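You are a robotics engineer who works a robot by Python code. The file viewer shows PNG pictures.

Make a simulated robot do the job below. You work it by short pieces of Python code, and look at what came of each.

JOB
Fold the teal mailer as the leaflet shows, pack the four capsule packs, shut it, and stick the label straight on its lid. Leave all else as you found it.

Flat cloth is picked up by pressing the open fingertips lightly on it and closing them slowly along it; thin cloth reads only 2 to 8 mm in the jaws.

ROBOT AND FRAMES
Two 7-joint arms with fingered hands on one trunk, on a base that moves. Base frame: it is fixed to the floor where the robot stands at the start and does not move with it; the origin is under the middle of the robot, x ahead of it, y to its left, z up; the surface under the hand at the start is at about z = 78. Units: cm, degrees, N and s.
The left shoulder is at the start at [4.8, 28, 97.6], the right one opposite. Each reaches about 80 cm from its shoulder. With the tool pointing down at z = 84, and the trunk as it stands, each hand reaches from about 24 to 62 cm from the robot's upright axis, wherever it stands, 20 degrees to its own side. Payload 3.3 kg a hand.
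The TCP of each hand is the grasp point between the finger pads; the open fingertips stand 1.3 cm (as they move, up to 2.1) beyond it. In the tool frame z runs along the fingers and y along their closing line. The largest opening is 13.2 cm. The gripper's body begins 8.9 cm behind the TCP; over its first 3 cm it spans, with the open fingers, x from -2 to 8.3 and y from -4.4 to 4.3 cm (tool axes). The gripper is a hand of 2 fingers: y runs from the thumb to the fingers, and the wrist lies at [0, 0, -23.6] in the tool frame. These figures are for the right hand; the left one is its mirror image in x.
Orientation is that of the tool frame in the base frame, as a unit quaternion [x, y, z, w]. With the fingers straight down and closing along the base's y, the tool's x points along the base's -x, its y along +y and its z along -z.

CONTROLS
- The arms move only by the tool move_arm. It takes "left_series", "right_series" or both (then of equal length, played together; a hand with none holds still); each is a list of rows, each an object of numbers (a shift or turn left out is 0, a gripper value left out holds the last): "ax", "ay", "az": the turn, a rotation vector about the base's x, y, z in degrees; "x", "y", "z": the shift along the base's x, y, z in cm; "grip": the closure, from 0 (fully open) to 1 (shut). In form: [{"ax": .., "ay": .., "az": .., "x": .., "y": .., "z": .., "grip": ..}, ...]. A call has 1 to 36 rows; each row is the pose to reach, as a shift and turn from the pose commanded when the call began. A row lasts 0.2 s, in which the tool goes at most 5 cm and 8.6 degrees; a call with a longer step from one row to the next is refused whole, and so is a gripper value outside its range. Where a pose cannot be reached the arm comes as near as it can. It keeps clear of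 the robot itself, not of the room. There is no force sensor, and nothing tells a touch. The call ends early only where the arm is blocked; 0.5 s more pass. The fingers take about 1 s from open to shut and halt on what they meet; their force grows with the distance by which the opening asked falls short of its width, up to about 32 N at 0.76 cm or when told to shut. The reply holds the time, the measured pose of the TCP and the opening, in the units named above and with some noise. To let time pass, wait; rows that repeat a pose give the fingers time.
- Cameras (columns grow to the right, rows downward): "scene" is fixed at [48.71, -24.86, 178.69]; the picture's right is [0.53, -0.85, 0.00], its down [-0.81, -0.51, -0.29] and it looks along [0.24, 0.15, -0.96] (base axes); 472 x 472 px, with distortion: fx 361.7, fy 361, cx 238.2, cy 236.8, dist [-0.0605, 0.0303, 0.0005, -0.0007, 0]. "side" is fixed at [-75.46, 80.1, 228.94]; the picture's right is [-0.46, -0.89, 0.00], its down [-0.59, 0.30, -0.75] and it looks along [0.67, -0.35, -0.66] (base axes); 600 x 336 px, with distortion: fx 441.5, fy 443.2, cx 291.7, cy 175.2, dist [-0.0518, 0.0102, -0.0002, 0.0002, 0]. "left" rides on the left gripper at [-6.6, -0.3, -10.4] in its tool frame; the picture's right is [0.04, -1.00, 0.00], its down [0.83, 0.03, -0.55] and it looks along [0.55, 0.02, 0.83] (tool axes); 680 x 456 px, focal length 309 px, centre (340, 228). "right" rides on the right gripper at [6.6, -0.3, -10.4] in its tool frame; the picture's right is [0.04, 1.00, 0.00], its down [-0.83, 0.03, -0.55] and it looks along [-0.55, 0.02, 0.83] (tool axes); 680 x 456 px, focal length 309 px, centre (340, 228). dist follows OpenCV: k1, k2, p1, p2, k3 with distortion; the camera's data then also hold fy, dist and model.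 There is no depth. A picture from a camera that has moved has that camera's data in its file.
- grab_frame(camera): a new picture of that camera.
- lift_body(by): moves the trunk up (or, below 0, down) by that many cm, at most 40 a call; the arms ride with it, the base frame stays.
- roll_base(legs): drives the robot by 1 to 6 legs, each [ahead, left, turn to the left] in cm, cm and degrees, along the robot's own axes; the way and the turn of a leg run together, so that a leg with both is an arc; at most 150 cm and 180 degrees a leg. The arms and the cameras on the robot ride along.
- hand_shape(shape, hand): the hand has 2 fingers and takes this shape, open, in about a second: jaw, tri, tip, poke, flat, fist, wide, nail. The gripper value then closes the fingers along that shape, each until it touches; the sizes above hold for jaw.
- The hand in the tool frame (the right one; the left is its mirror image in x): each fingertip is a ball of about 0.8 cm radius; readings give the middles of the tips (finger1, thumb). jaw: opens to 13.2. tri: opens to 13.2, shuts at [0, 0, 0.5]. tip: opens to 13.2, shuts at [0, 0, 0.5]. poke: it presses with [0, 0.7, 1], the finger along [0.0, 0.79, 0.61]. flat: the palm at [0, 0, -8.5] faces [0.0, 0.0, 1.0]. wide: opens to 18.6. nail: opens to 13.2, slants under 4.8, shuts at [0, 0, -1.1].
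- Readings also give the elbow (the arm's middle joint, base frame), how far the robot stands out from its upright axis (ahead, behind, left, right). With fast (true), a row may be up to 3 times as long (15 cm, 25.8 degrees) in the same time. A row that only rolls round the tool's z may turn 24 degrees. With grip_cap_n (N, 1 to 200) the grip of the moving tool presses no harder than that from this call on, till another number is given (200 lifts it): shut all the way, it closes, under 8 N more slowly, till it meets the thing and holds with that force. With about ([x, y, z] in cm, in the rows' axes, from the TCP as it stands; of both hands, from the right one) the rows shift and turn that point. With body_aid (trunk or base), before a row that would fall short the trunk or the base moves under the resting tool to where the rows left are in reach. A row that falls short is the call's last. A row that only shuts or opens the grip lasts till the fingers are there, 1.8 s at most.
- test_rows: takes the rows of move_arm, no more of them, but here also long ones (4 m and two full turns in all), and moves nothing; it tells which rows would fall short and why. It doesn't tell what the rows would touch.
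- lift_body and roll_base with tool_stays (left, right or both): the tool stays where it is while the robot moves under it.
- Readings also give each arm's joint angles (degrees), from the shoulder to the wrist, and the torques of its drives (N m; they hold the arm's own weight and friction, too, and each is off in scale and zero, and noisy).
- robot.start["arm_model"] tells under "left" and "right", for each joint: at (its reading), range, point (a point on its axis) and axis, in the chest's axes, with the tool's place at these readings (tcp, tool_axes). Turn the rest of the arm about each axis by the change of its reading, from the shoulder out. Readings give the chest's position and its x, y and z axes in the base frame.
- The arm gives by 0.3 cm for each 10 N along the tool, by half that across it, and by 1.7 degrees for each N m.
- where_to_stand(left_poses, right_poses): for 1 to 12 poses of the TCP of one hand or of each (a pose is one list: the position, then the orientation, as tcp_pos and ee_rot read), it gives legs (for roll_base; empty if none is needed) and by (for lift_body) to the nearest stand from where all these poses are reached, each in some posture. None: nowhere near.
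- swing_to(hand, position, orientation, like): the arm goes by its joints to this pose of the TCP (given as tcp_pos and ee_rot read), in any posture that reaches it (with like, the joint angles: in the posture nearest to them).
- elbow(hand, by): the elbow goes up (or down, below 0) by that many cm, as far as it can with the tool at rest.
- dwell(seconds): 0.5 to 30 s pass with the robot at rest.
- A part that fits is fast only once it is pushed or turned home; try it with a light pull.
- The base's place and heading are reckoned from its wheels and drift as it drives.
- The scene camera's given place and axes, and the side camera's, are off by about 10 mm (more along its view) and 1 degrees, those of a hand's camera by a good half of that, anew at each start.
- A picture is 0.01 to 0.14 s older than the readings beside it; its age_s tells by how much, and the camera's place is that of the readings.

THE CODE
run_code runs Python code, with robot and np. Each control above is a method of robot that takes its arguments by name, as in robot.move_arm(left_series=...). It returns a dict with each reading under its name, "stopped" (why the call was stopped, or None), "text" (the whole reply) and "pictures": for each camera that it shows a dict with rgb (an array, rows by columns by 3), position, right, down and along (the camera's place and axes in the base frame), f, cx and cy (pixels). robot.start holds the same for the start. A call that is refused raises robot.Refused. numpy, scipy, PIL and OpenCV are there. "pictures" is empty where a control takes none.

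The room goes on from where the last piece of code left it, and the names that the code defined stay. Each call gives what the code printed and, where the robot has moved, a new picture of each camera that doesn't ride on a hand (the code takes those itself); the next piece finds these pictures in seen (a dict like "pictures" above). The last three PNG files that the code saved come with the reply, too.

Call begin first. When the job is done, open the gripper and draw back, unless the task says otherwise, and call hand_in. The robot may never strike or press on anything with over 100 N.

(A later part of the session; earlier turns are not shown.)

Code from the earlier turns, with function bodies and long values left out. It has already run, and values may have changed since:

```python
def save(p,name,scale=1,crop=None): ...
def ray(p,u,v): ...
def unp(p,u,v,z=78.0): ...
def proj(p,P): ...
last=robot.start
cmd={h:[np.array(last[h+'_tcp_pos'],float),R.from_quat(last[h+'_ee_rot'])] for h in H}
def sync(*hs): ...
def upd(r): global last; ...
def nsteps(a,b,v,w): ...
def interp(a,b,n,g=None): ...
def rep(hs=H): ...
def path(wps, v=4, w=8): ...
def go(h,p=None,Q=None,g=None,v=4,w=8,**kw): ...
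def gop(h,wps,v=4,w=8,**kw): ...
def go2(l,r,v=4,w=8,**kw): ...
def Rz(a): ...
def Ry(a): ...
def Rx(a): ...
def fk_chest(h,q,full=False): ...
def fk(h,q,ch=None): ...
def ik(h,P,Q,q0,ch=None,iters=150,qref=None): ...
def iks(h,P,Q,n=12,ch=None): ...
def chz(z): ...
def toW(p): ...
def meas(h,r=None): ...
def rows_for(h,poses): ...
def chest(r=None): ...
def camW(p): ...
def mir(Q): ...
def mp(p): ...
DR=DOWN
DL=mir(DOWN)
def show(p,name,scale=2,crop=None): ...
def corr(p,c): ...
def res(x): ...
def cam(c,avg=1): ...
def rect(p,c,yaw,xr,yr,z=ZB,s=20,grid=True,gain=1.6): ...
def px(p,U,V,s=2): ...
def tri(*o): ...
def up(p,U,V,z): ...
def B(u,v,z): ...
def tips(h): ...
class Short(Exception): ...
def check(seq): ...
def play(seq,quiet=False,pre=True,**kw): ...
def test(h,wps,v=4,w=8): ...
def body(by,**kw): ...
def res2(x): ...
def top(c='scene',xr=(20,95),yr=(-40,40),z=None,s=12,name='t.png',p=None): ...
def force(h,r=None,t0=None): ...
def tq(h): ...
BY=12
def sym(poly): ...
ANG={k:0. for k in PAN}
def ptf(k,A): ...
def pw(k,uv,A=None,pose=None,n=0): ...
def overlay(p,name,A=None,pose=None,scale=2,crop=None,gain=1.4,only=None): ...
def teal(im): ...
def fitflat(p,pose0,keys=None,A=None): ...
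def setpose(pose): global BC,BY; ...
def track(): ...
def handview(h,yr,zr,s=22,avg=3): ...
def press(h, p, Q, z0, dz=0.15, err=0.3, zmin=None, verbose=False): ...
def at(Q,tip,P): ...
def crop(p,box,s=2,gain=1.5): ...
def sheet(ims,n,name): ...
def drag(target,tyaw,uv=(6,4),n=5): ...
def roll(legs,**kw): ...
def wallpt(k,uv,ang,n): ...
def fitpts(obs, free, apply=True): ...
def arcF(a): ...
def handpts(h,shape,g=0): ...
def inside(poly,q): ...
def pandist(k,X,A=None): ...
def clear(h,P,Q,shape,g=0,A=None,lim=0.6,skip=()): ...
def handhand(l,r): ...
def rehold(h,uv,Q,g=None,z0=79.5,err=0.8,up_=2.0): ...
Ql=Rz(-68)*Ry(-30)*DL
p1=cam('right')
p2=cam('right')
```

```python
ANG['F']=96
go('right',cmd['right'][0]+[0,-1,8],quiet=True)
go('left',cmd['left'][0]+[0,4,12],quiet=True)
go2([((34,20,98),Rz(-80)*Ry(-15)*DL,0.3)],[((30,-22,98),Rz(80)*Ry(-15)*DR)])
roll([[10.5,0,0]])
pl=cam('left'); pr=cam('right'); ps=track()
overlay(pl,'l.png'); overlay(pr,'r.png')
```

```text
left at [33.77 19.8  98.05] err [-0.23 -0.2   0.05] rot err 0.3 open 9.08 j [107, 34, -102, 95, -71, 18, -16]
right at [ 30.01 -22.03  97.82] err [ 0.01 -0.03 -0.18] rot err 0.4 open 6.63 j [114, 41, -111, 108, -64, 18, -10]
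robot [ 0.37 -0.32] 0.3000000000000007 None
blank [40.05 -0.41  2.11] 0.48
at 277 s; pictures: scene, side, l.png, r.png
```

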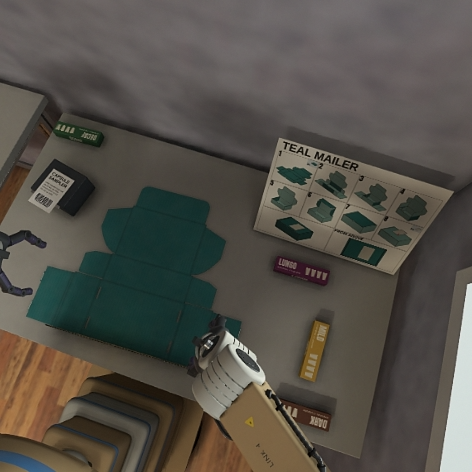

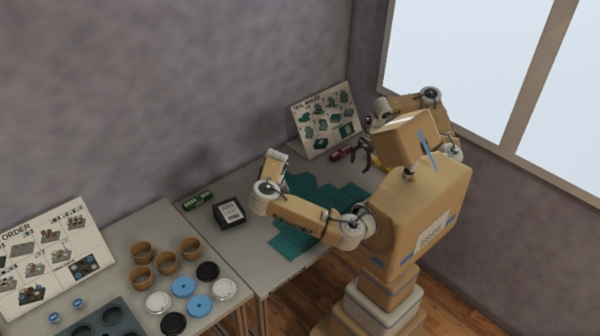

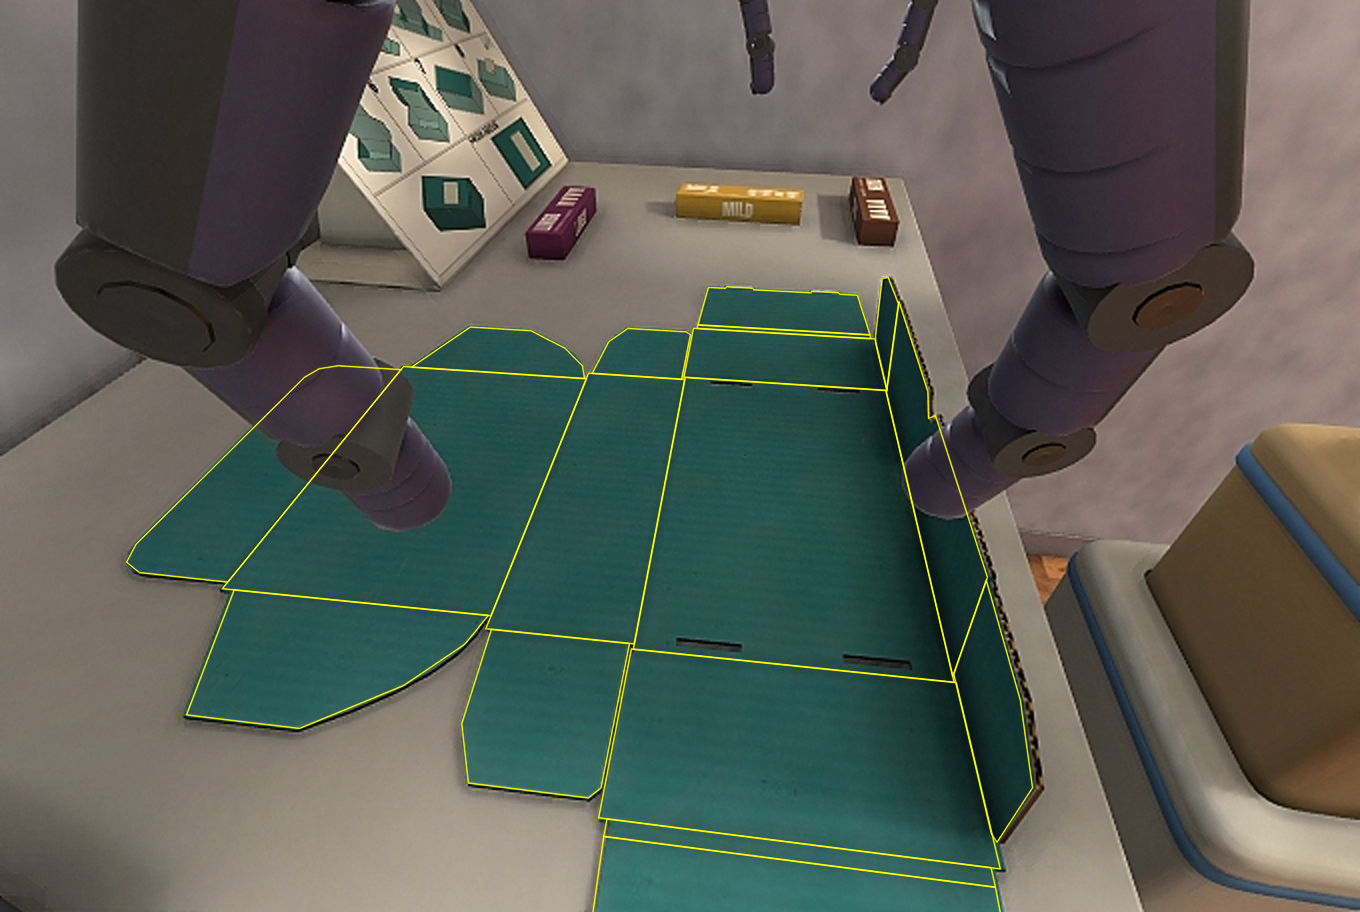

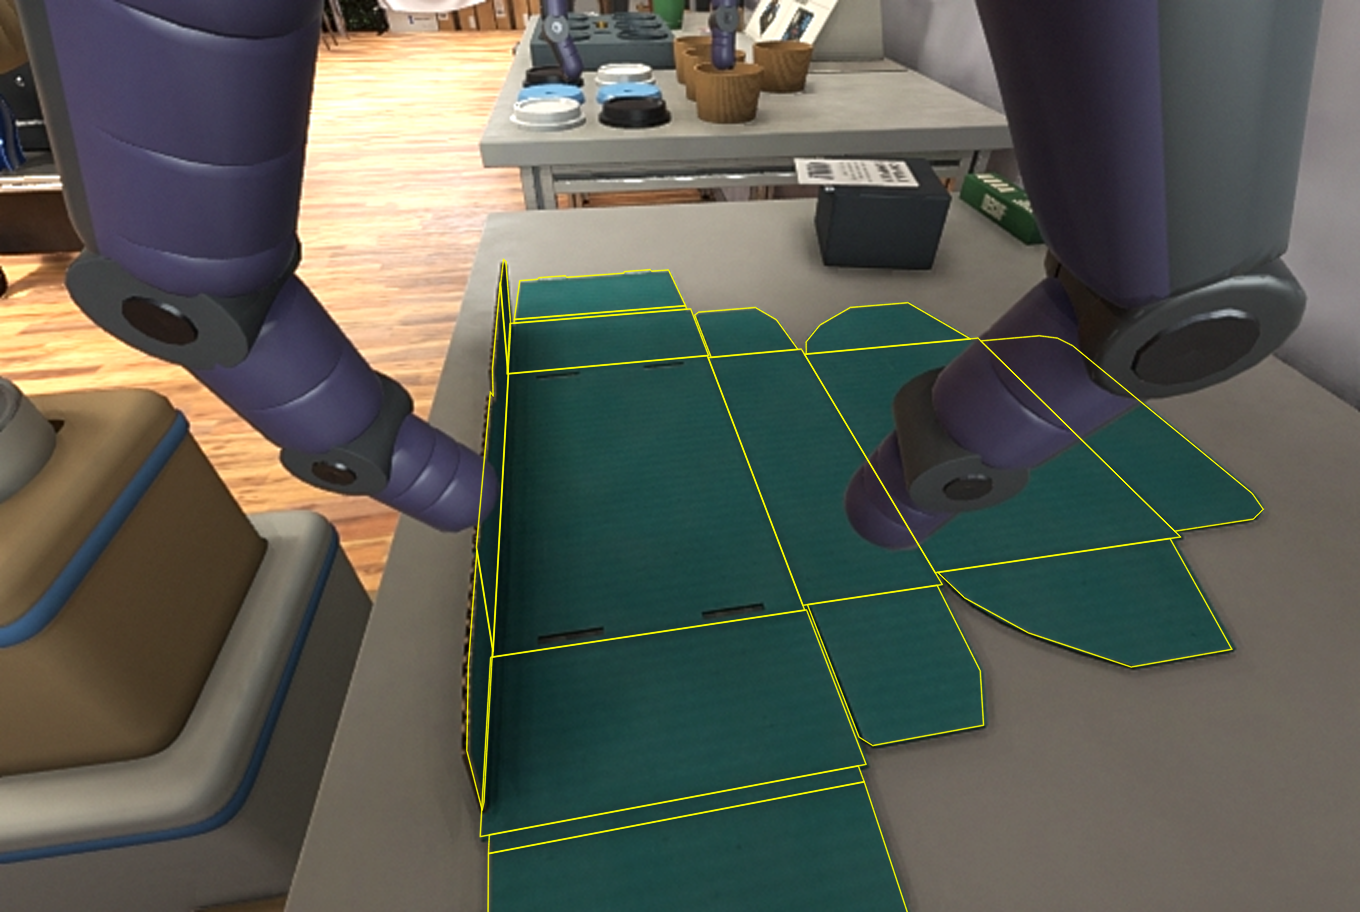

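```python
ANG['F']=95
def Qk(t,lean=25): return Rz(BY)*Ry(-t)*Rx(lean)*Rz(180)*DR
def Qp(t,lean=30): return Rz(BY)*Ry(t)*Rz(-90)*Ry(-lean)*DL
pin=pw('F',(-13.4,-3.5))[0]; c0=np.array([0,0,.5])
test('left',[(at(Qp(5),c0,pin+[0,3,6]),Qp(5)),(at(Qp(5),c0,pin),Qp(5)),(at(Qp(20),c0,pin+[3,0,12]),Qp(20))])
go('right',(42,-30,95),Rz(130)*Ry(-10)*DR,quiet=True)
go('right',(48,-28,90),Qk(25))
f1=np.array(last['right_fingertips'][0])
def arcK(a,uv=(21.5,-15.5),n=-1.2,t=None):
    t=25+a*0.36 if t is None else t
    return (at(Qk(t),f1,wallpt('K',uv,a,n)),Qk(t))
wp=[(at(Qk(25),f1,B(21,-21,79.0)),Qk(25)),(at(Qk(25),f1,B(21,-15.5,79.0)),Qk(25))]+[arcK(a) for a in range(20,121,10)]
test('right',wp)
Qh=Rz(BY-30)*Ry(-10)*DL
for a in range(10,121,15):
    print(a,clear('right',*arcK(a),'jaw',.5,dict(ANG,K=a),lim=.3),clear('left',B(0,3,79.5),Qh,'jaw',.45,dict(ANG,K=a),lim=1,skip=('base','table')),handhand((B(0,3,79.5),Qh,'jaw',.45),(*arcK(a),'jaw',.5)))
test('left',[(B(0,3,90),Qh),(B(0,3,79),Qh)])
```

```text
left True 
right at [ 48.08 -28.22  89.99] err [ 0.08 -0.22 -0.01] rot err 0.4 open 6.63 j [103, 57, -125, 102, -30, 5, -143]
right False right hand would fall short: row 16, 17, 18 (row 16: joint 3, 7 at its end (1 is at the shoulder); short by 0.9 cm and 1.0 degrees; another posture of the arm reaches the last pose; with body_aid the robot looks for a place from which the rows are in reach)
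10 {'WR:f1mid': -1.0, 'WR:f1dist': -0.6, 'WR:f1distTIP': -0.1} {} (19.6, 'palm', 'thprox')
25 {'WR:f1mid': -1.1, 'WR:f1dist': -0.6, 'WR:f1distTIP': -0.1} {} (18.0, 'palm', 'thprox')
40 {'WR:f1mid': -1.1, 'WR:f1dist': -0.6, 'WR:f1distTIP': -0.1} {} (16.2, 'palm', 'thprox')
55 {'WR:f1mid': -1.1, 'WR:f1dist': -0.6, 'WR:f1distTIP': -0.1} {} (14.1, 'wrist', 'thprox')
70 {'WR:f1mid': -1.0, 'WR:f1dist': -0.6, 'WR:f1distTIP': -0.1} {} (11.8, 'wrist', 'thprox')
85 {'WR:f1mid': -1.0, 'WR:f1dist': -0.5, 'WR:f1distTIP': -0.0} {} (9.7, 'palm', 'thprox')
100 {'WR:f1mid': -0.9, 'WR:f1dist': -0.4, 'WR:f1distTIP': -0.0} {} (8.2, 'palm', 'thmid')
115 {'lid:thdistTIP': 0.1, 'WR:f1mid': -1.2, 'WR:f1dist': -0.3, 'WR:f1distTIP': 0.0} {'lid:palm': -0.6, 'lid:wrist': -2.0, 'lid:wrist2': -1.2, 'T:wrist': -2.0, 'T:wrist2': -5.1} (7.1, 'palm', 'thmid')
left True
at 281 s; pictures: scene, side
```

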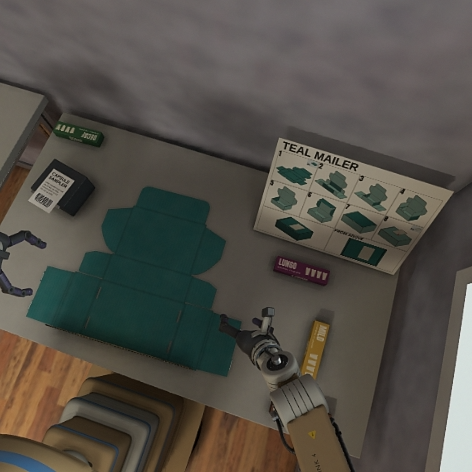

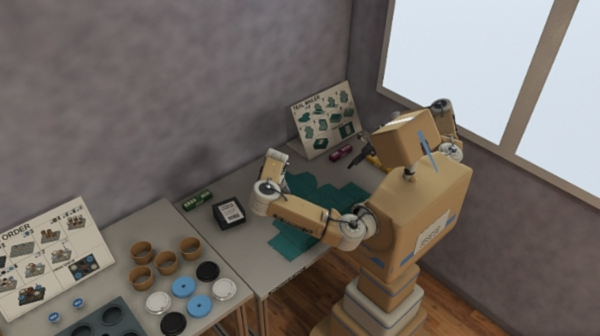

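```python
go('right',at(Qk(25),f1,B(21,-28,82)),Qk(25))
gop('left',[(at(Qp(5),c0,pin+[0,3,7]),Qp(5),0.7),(at(Qp(5),c0,pin),Qp(5))],v=2.5)
a=crop(cam('left'),(0,0,680,456),1)
go('left',g=1.0,grip_cap_n=20)
b=crop(cam('left'),(0,0,680,456),1)
go('left',at(Qp(12),c0,pin+[1.3,0,5]),Qp(12),v=1)
c=crop(cam('left'),(0,0,680,456),1); d=crop(cam('right'),(0,0,680,456),1)
sheet([a,b,c,d],2,'a.png')
```

```text
right at [ 60.97 -24.27  84.02] err [-0.05 -0.11  0.05] rot err 0.3 open 6.63 j [86, 27, -122, 51, -23, 25, -144]
left at [32.84 -3.84 83.93] err [ 0.05  0.1  -0.16] rot err 0.4 open 3.82 j [80, 11, -102, 97, -47, -6, -6]
left at [32.72 -3.81 84.1 ] err [-0.06  0.13  0.01] rot err 0.4 open 0.0 j [80, 11, -102, 97, -47, -6, -6]
left at [33.98 -3.83 89.02] err [-0.16  0.1  -0.06] rot err 0.1 open 0.0 j [86, 11, -97, 92, -53, 8, -3]
at 290 s; pictures: scene, side, a.png
```

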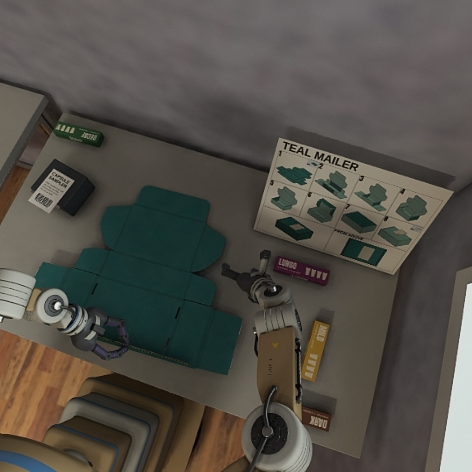

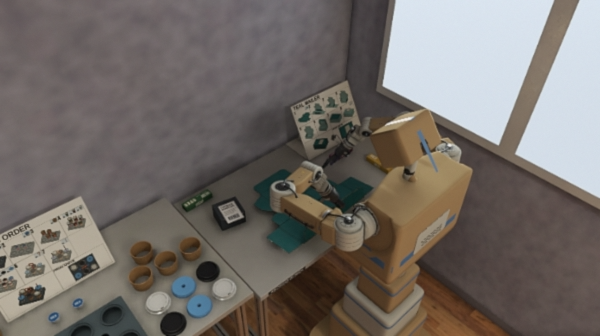

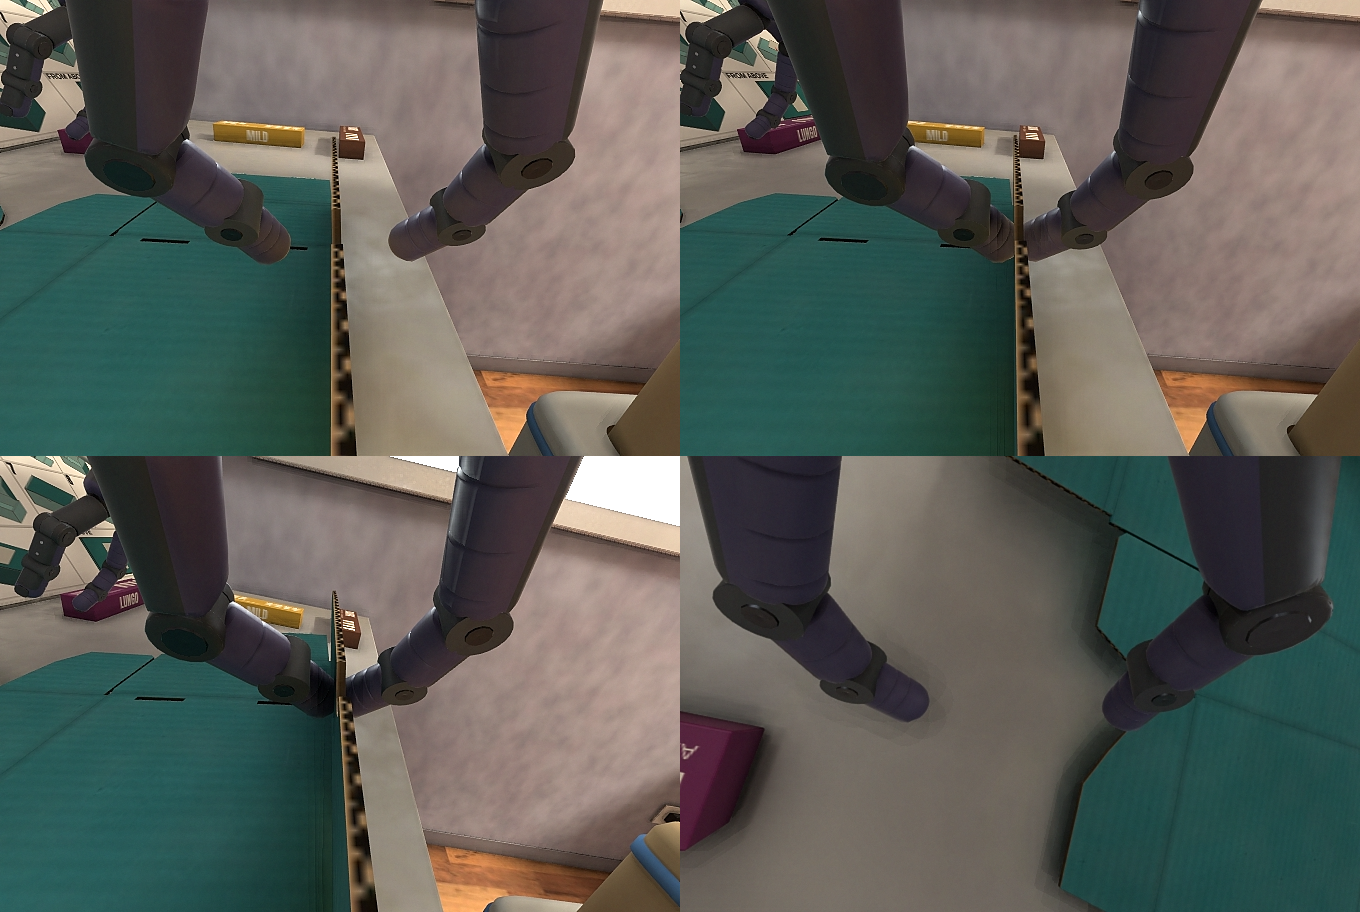

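```python
go('left',at(Qp(17),c0,pin+[2.6,0,9]),Qp(17),v=1)
pr=cam('right'); ps=cam('scene'); pl=cam('left')
show(pr,'r.png'); show(pl,'l.png'); save(ps,'s.png',4,(100,160,300,400))
```

```text
left at [35.45 -3.73 93.09] err [-0.02  0.2   0.02] rot err 0.4 open 0.0 j [90, 9, -95, 85, -58, 20, -3]
at 291 s; pictures: scene, side, r.png, l.png, s.png
```

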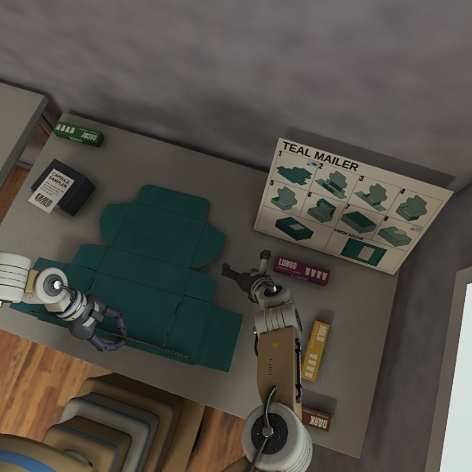

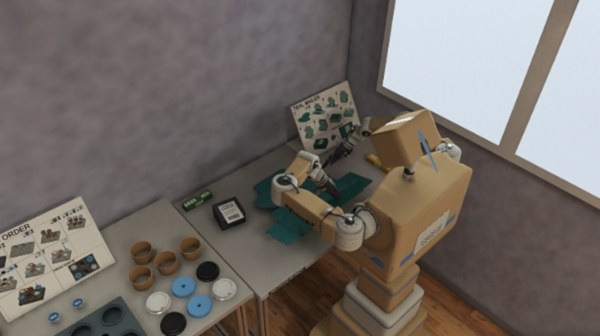

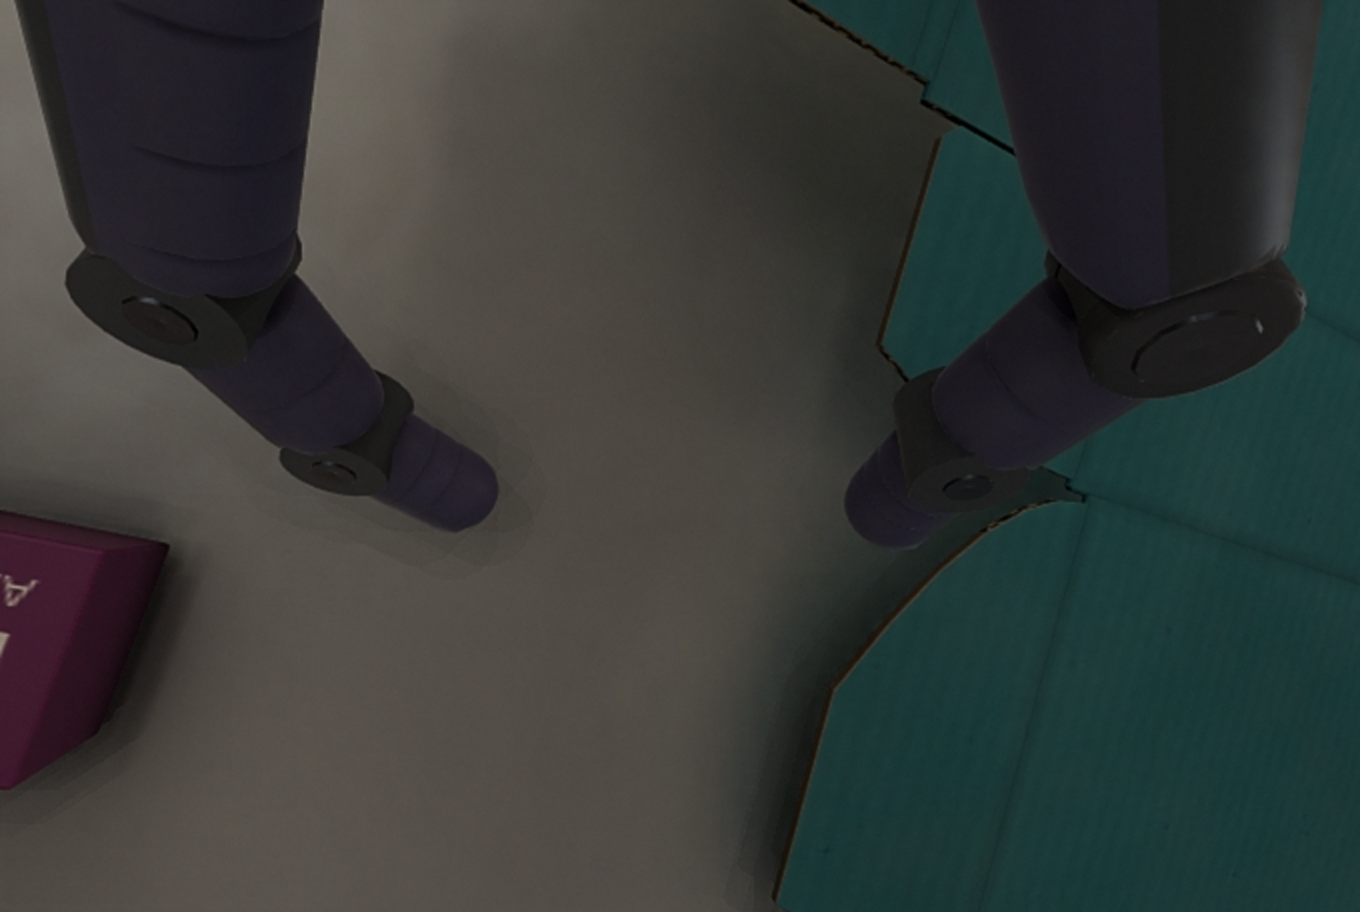

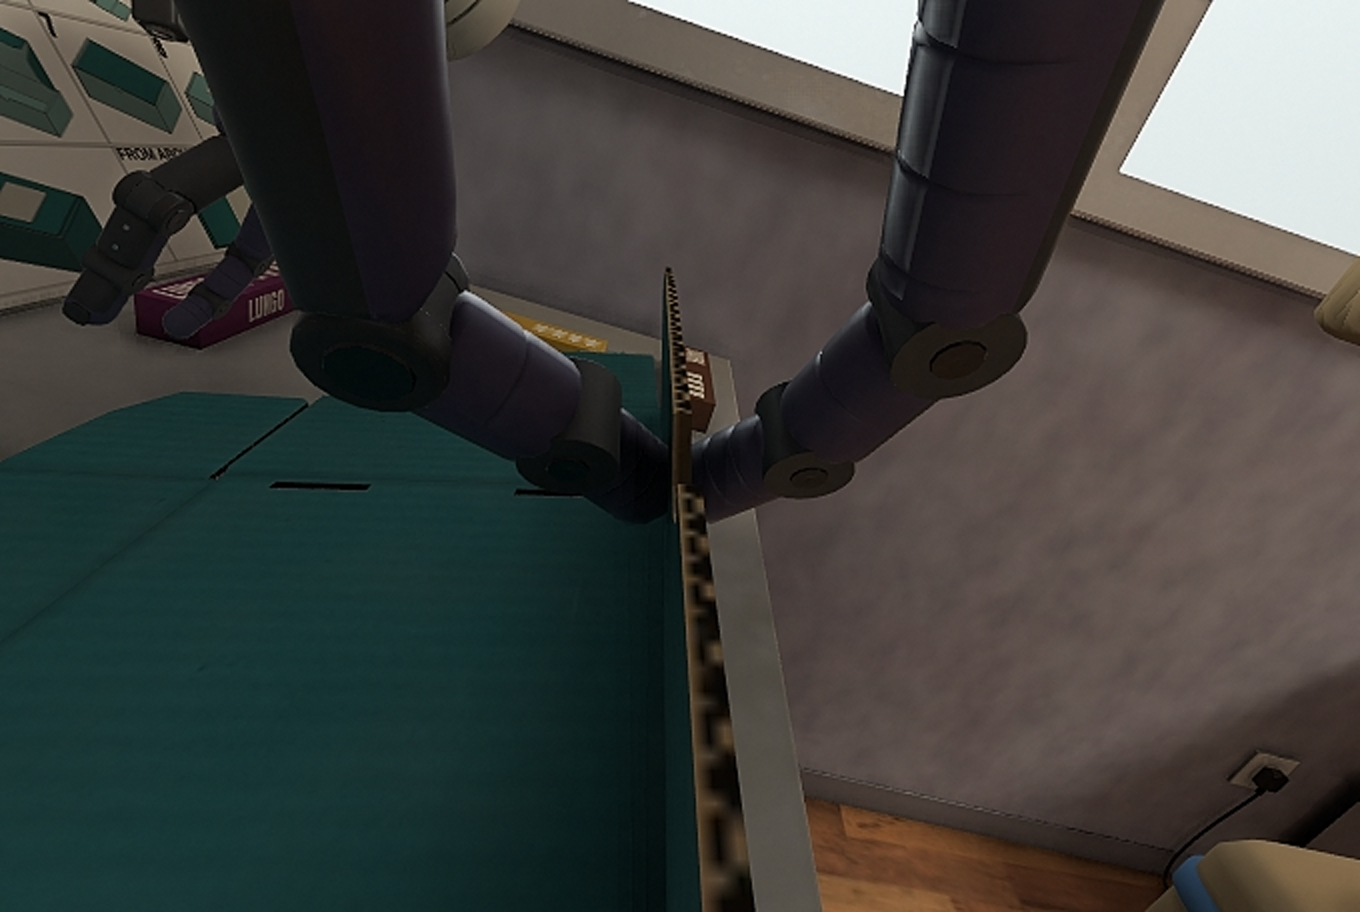

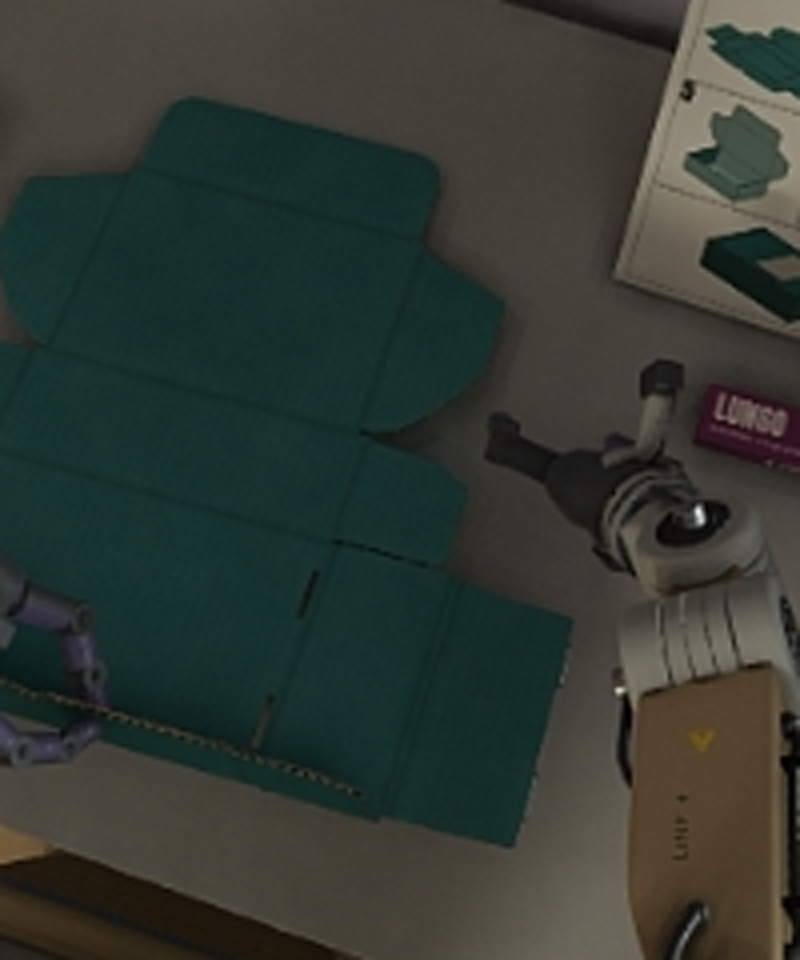

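```python
def S(U,V,x0,y0,s): return ((x0+U/s)*2,(y0+V/s)*2)
print('wing far corner',tri((pr,777,898),(ps,*S(503,302,100,160,4))))
print('wing near corner',tri((pr,836,688),(ps,*S(488,365,100,160,4))))
print('ear corner',tri((pr,882,345),(pl,182,392),(ps,*S(467,488,100,160,4))))
print('lid corner',tri((pr,1086,497),(ps,*S(362,433,100,160,4))))
print(B(28,-18.05,78),B(22.4,-18.05,78),B(13.85,-19.45,78),B(15.75,-11.2,78))
```

```text
wing far corner (array([ 69.91, -16.97,  79.52]), np.float64(0.02))
wing near corner (array([ 64.48, -17.67,  81.32]), np.float64(0.28))
ear corner (array([ 55.96, -19.23,  82.68]), np.float64(0.14))
lid corner (array([ 57.46, -11.13,  82.18]), np.float64(0.0))
[ 68.69 -17.42  78.  ] [ 63.1  -17.63  78.  ] [ 54.6  -19.34  78.  ] [ 56.2  -11.03  78.  ]
at 291 s; pictures: none, as the robot has not moved
```

```python
gop('right',[(at(Qk(25),f1,B(21.3,-24.5,80.4)),Qk(25)),(at(Qk(25),f1,B(21.3,-19,80.3)),Qk(25))],v=1.5)
a=crop(cam('right'),(0,0,680,456),1)
gop('right',[(at(Qk(25),f1,B(21.3,-15.2,80.1)),Qk(25))],v=.8)
b=crop(cam('right'),(0,0,680,456),1)
go2([(at(Qp(12),c0,pin+[1.3,0,5]),Qp(12))],[(at(Qk(25),f1,B(21.3,-15.2,79.3)),Qk(25))],v=.8)
c=crop(cam('right'),(0,0,680,456),1)
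go('left',at(Qp(5),c0,pin+[0,0,0.1]),Qp(5),v=.8)
d=crop(cam('right'),(0,0,680,456),1)
sheet([a,b,c,d],2,'a.png'); overlay(cam('left'),'l.png',scale=1.5)
```

```text
right at [ 60.91 -15.22  82.43] err [-0.07 -0.06  0.16] rot err 0.2 open 6.63 j [84, 16, -121, 50, -23, 17, -137]
right at [ 60.88 -11.42  82.17] err [ 0.04 -0.07  0.1 ] rot err 0.2 open 6.64 j [83, 11, -120, 47, -24, 16, -135]
left at [34.15 -3.73 89.15] err [0.01 0.2  0.07] rot err 0.3 open 0.0 j [85, 11, -97, 91, -54, 9, -4]
right at [ 60.81 -11.47  81.23] err [-0.04 -0.11 -0.04] rot err 0.3 open 6.64 j [82, 10, -121, 46, -23, 17, -136]
left at [32.92 -3.83 84.2 ] err [0.13 0.11 0.01] rot err 0.2 open 0.0 j [80, 11, -101, 96, -49, -6, -7]
at 299 s; pictures: scene, side, a.png, l.png
```

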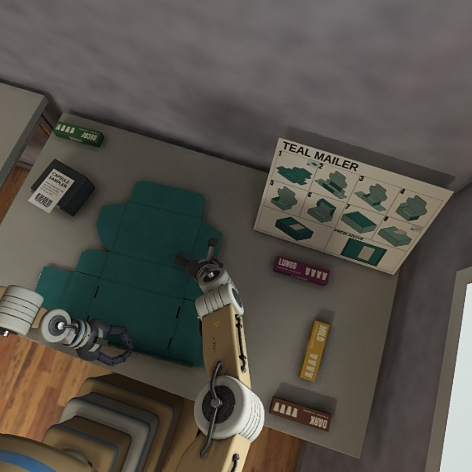

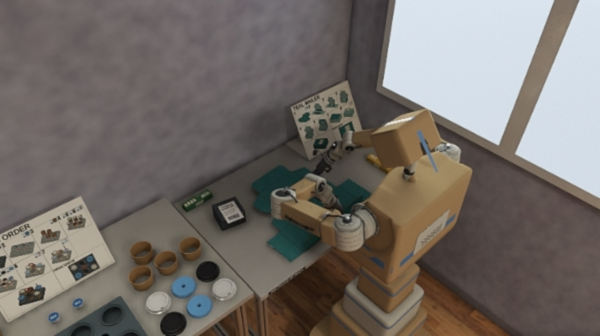

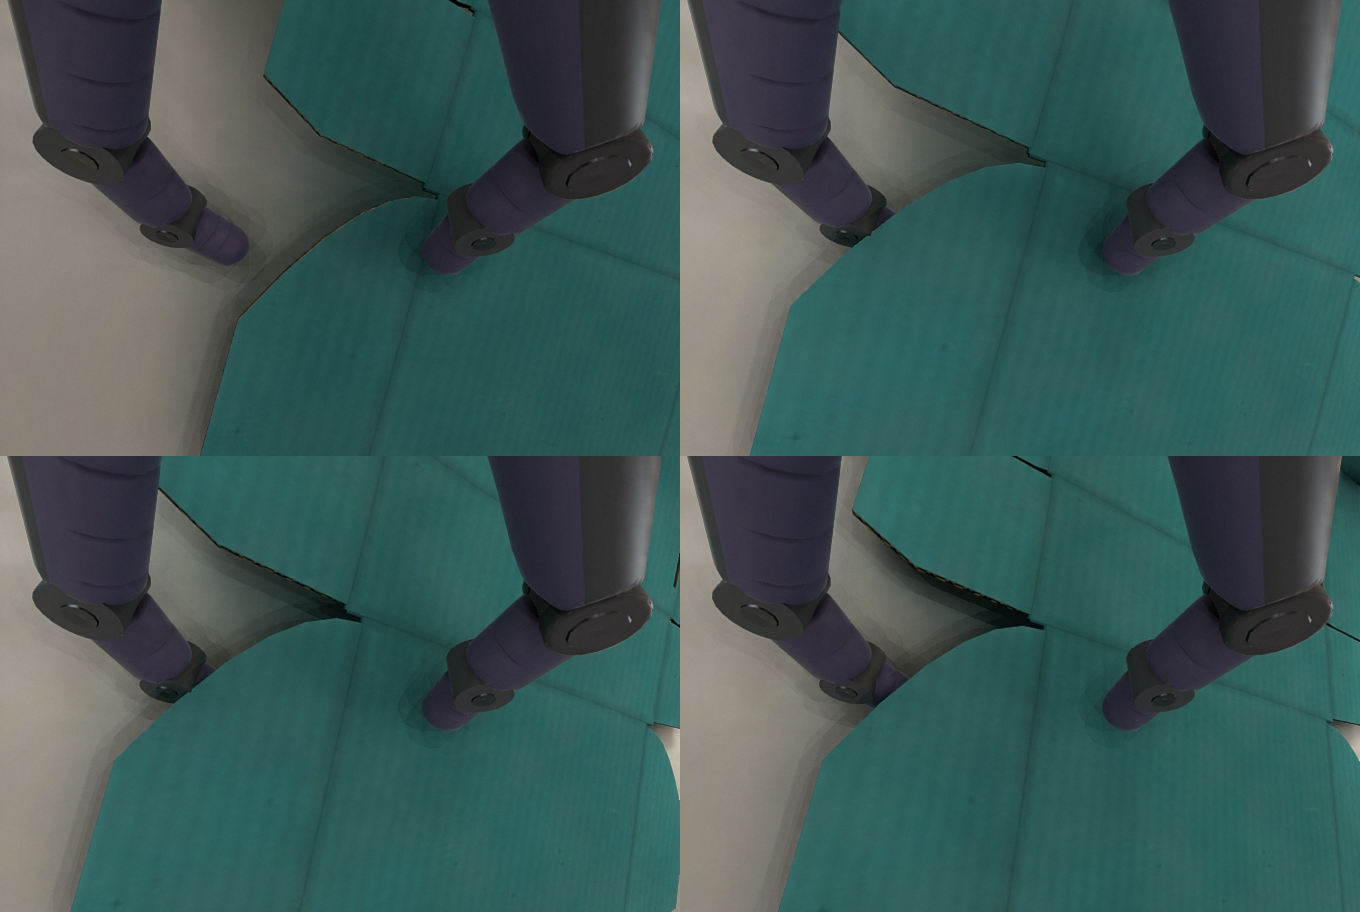

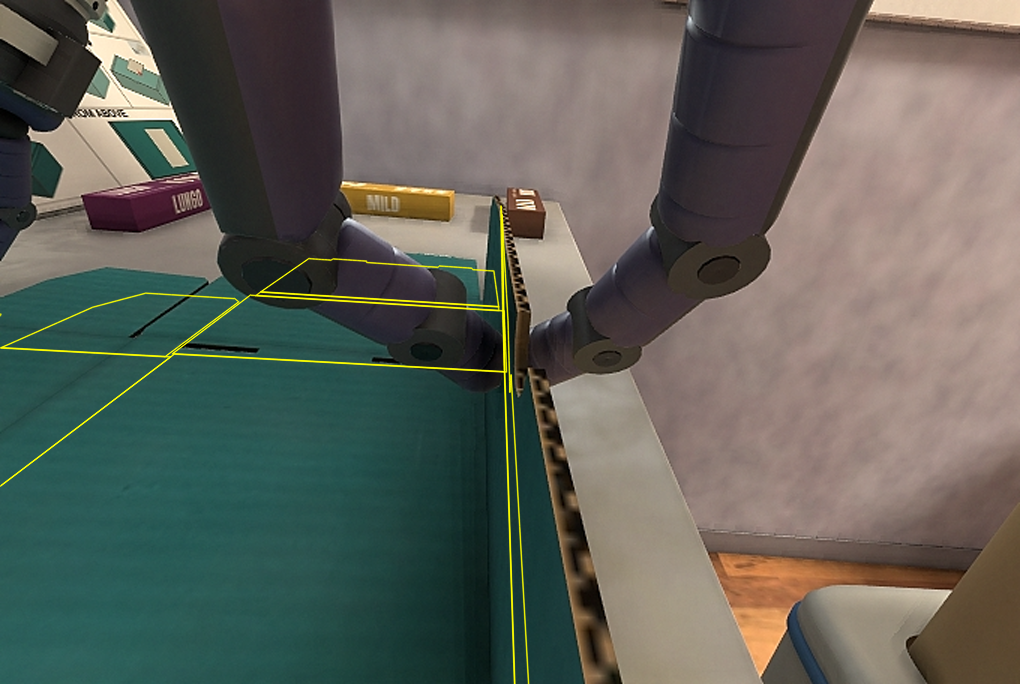

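```python
go('left',g=0.6,quiet=True)
go('left',cmd['left'][0]+[0,3,7],quiet=True)
Qh=Rz(BY-30)*Ry(-10)*DL
go('left',B(0,3,91),Qh,g=0.45)
pl=cam('left'); ps=cam('scene'); pose,sc=fitflat(ps,(40,0,5),keys=('IL','IR','WL','T','eKL'),A=ANG); print(pose,sc); setpose(pose)
overlay(pl,'l.png'); overlay(cam('right'),'r.png',scale=1.5)
```

```text
left at [39.92  2.63 91.04] err [-0.01  0.04  0.04] rot err 0.3 open 7.13 j [99, -2, -103, 90, -72, -1, 64]
[41.02  0.33  5.53] 0.5090046483899147
at 303 s; pictures: scene, side, l.png, r.png
```

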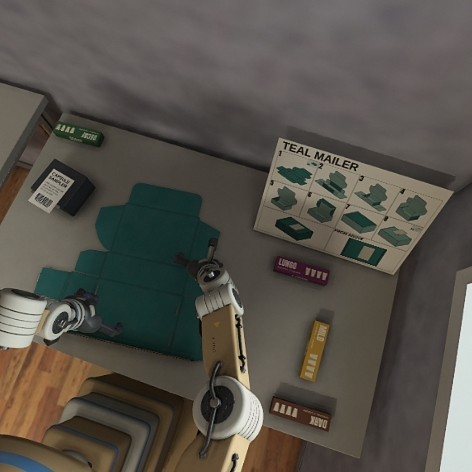

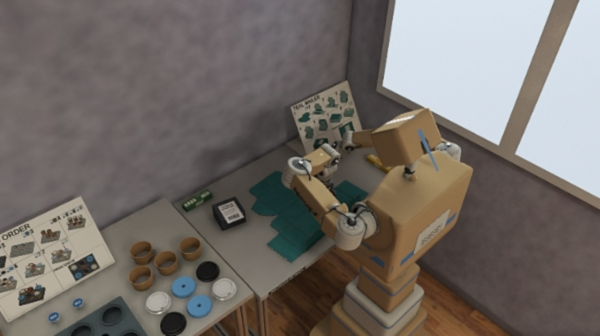

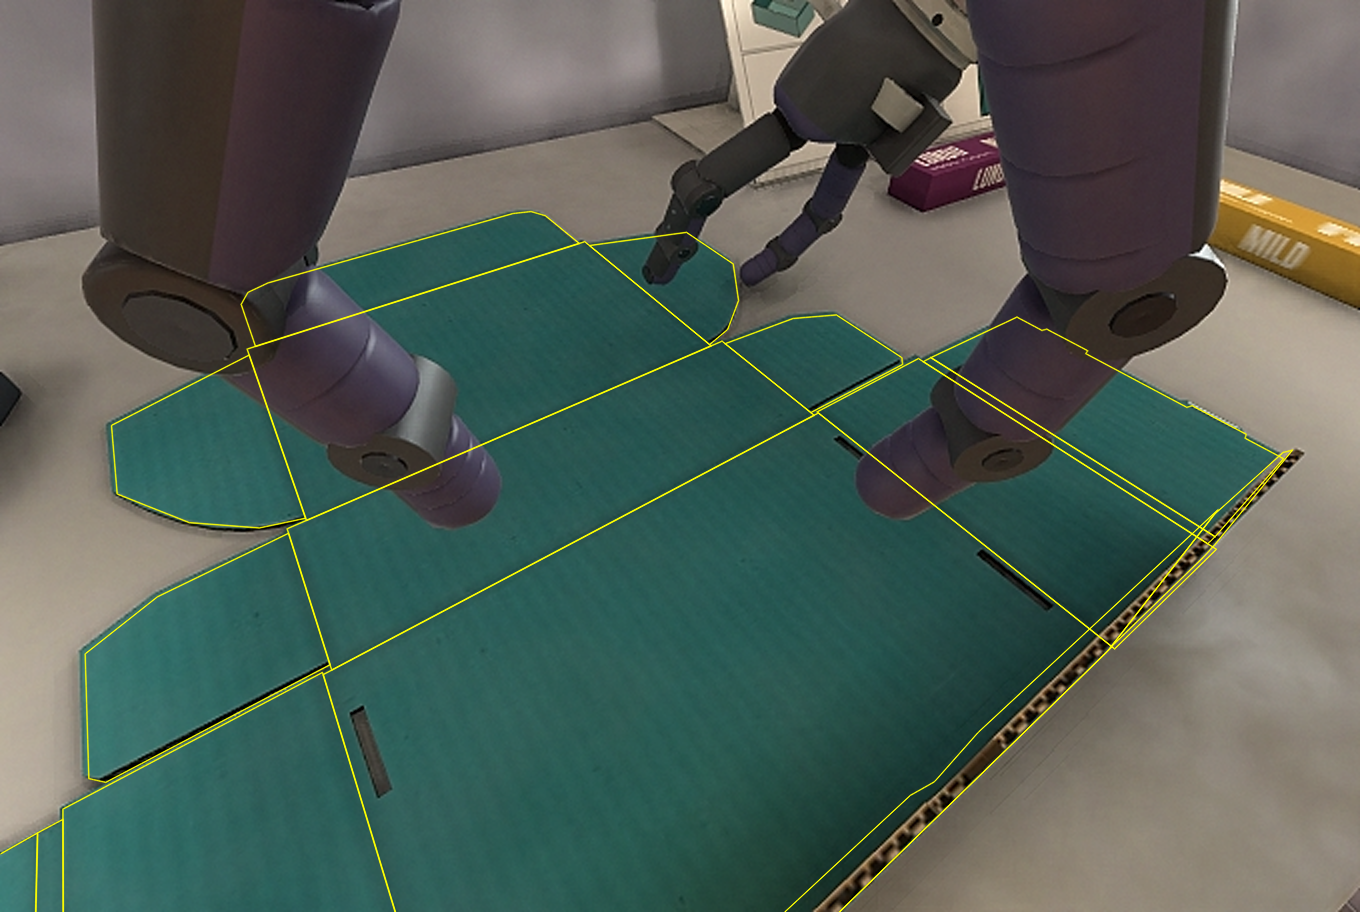

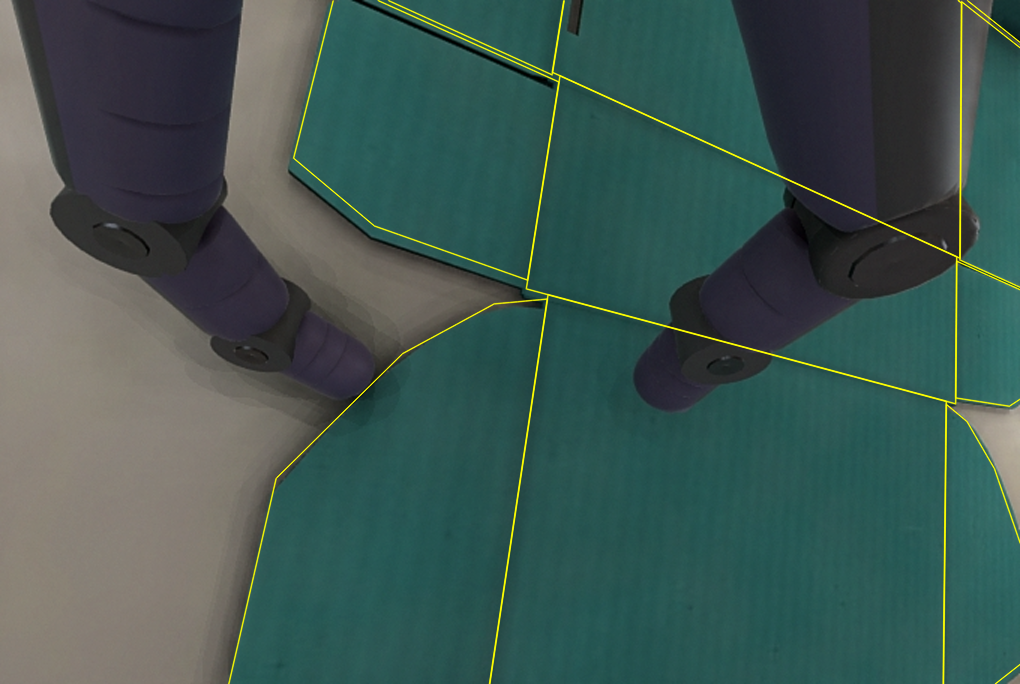

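```python
fitpts([(pl,'base',(4.2,11.67),369,752),(pl,'base',(-4.2,-11.67),1015,579),(pl,'F',(-15.65,1.1),962,777),(pl,'F',(-15.65,-1.1),1003,745),(pl,'base',(7.9,12.3),322,668),(pl,'base',(7.9,-12.3),817,412)],['x','y','a','F'])
go('right',cmd['right'][0]+[-1,-10,5],quiet=True)
upd(robot.hand_shape(shape='nail',hand='right')); go('right',g=0.66,quiet=True)
f1=np.array(last['right_fingertips'][0]); print(last['right_fingertips'])
pin=pw('F',(-13.4,-4.5))[0]
gop('left',[(at(Qp(3),c0,pin+[0,3,7]),Qp(3),0.7),(at(Qp(3),c0,pin),Qp(3))],v=2.5)
go('left',g=1.0,grip_cap_n=25)
go('left',at(Qp(10),c0,pin+[0,0,4]),Qp(10),v=1,quiet=True)
BY0=BY; BY=-1; 
pin2=np.array([31.0,-4.5,pin[2]])
go('left',at(Qp(19),c0,pin2+[2.6,0,10.5]),Qp(19),v=1,w=2)
pr=cam('right'); ps=cam('scene'); pl=cam('left')
show(pr,'r.png'); save(ps,'s.png',4,(20,160,300,400))
```

```text
{'x': 41.14, 'y': 0.16, 'a': 6.2, 'F': 90.68} res [ -2.5   0.8   0.8   0.6  11.6 -15.6  -0.8   1.2  -2.   -3.    0.3   1.2]
[[0.0, 3.01, -1.07], [0.02, -3.15, -1.16]]
left at [33.71 -4.75 83.98] err [-0.13  0.16 -0.13] rot err 0.3 open 3.89 j [86, 8, -109, 98, -41, -8, 2]
left at [33.73 -4.72 83.99] err [-0.11  0.19 -0.12] rot err 0.2 open 0.01 j [86, 8, -109, 98, -41, -8, 2]
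left at [33.65 -4.27 94.52] err [-0.1  -0.02 -0.07] rot err 0.5 open 0.01 j [96, 9, -100, 88, -51, 27, 2]
at 316 s; pictures: scene, side, r.png, s.png
```

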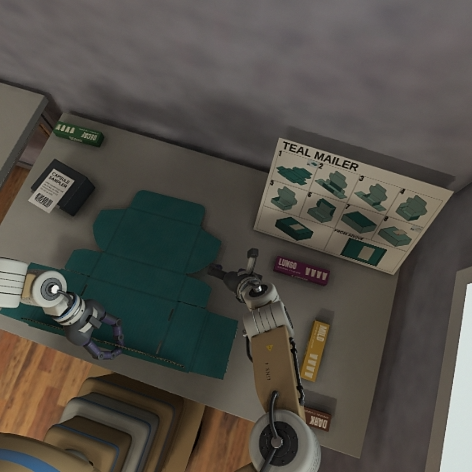

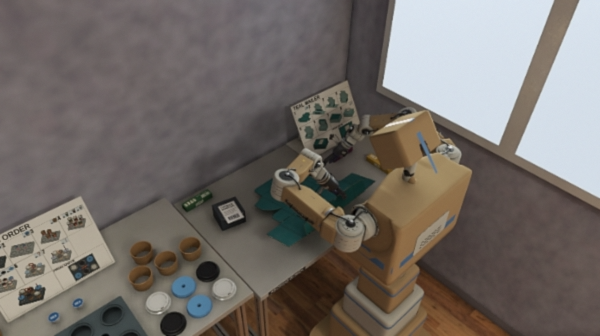

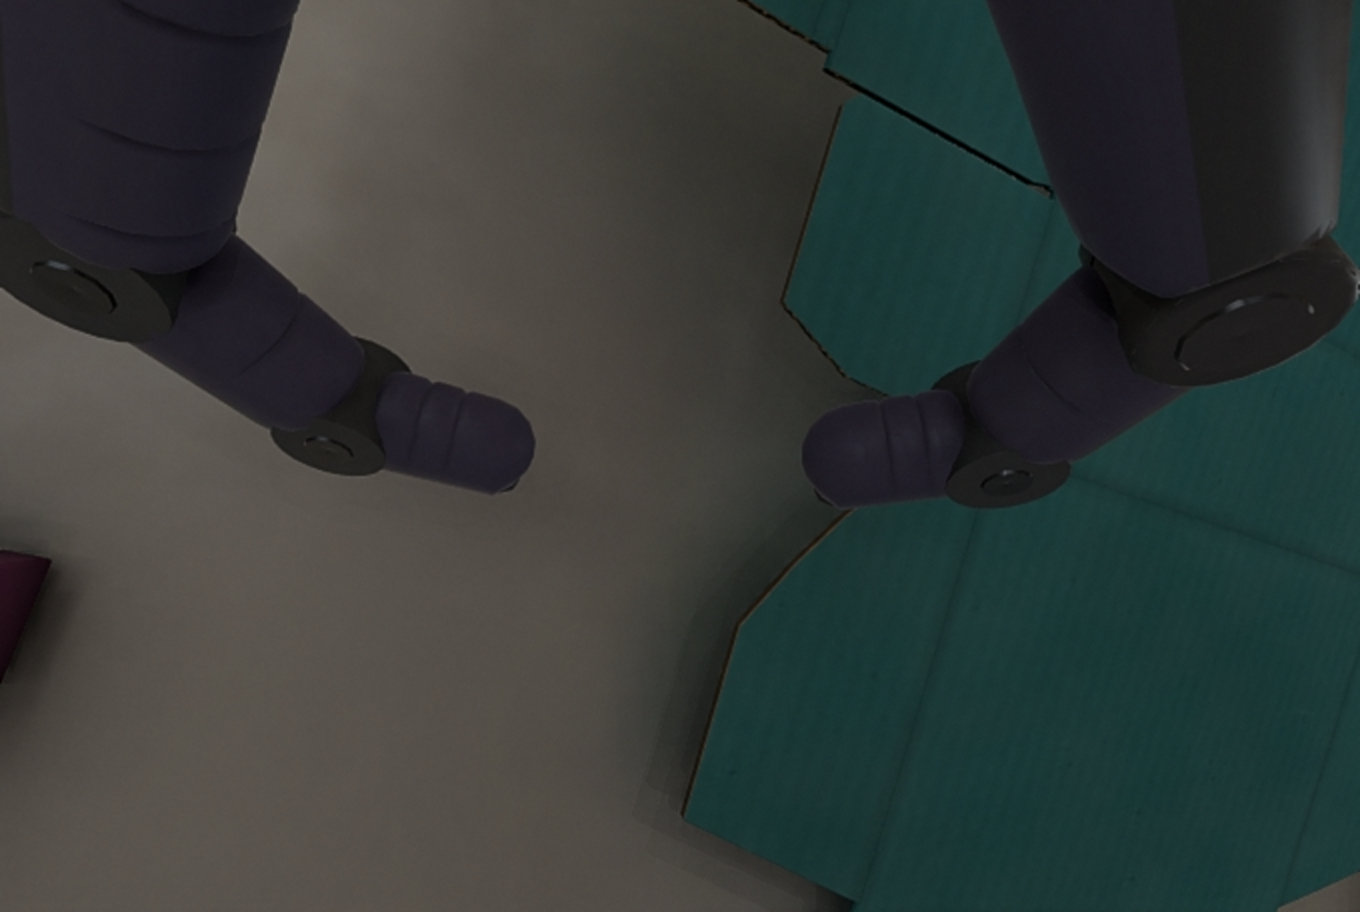

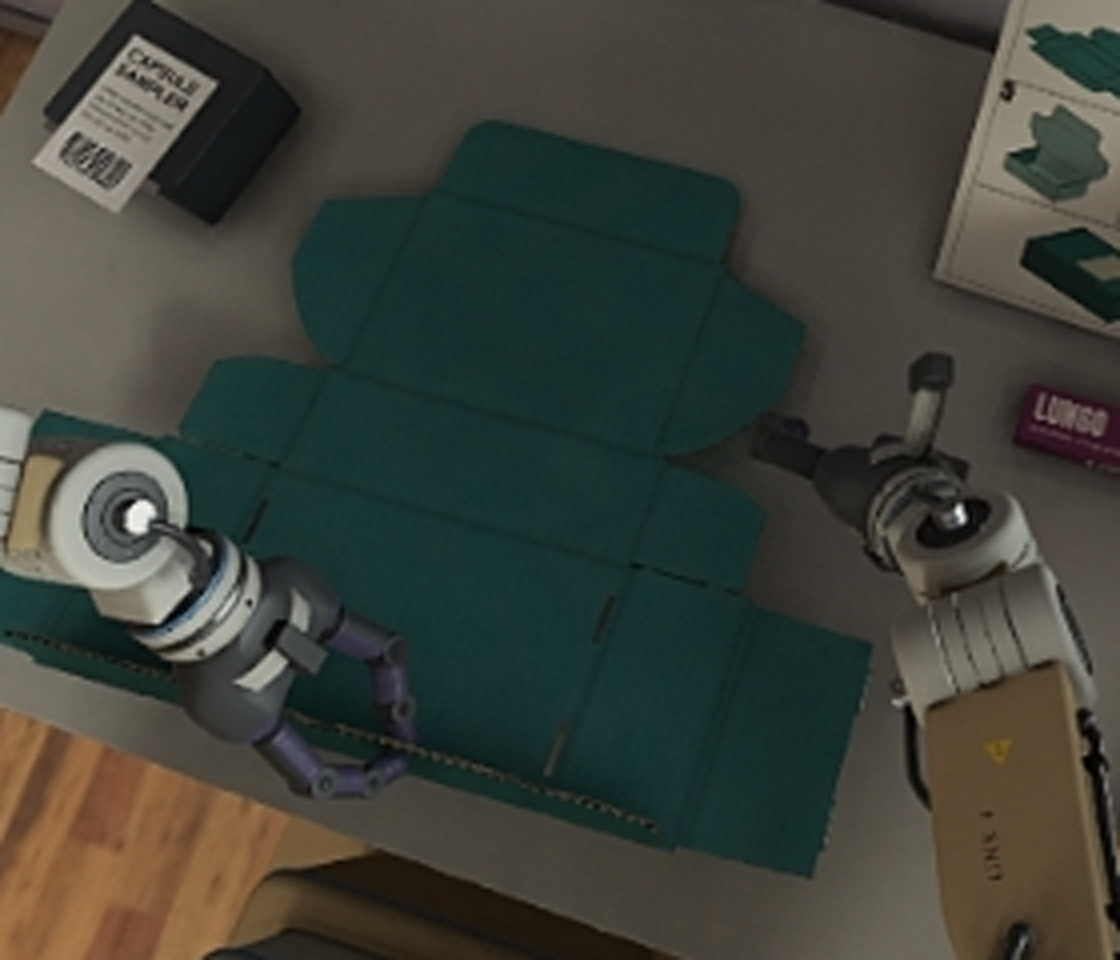

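```python
w1=tri((pr,686,814),(ps,*S(806,326,20,160,4))); w2=tri((pr,741,625),(ps,*S(790,385,20,160,4))); e1=tri((pr,786,301),(ps,*S(767,517,20,160,4))); e2=tri((pr,1052,193),(ps,*S(633,566,20,160,4)))
print(w1,w2,e1,e2,sep='\n')
d=up(ps,*S(430,193,20,160,4),79.5)-up(ps,*S(724,263,20,160,4),79.5); print(np.degrees(np.arctan2(-d[0],d[1])))
print(tips('right'))
```

```text
(array([ 67.59, -16.52,  80.58]), np.float64(0.01))
(array([ 62.5 , -17.14,  82.64]), np.float64(0.25))
(array([ 53.76, -18.42,  83.1 ]), np.float64(0.09))
(array([ 47.95, -11.49,  84.71]), np.float64(0.05))
3.7624094929630894
[[ 60.02 -24.45  86.12]
 [ 58.74 -18.99  88.42]]
at 316 s; pictures: none, as the robot has not moved
```

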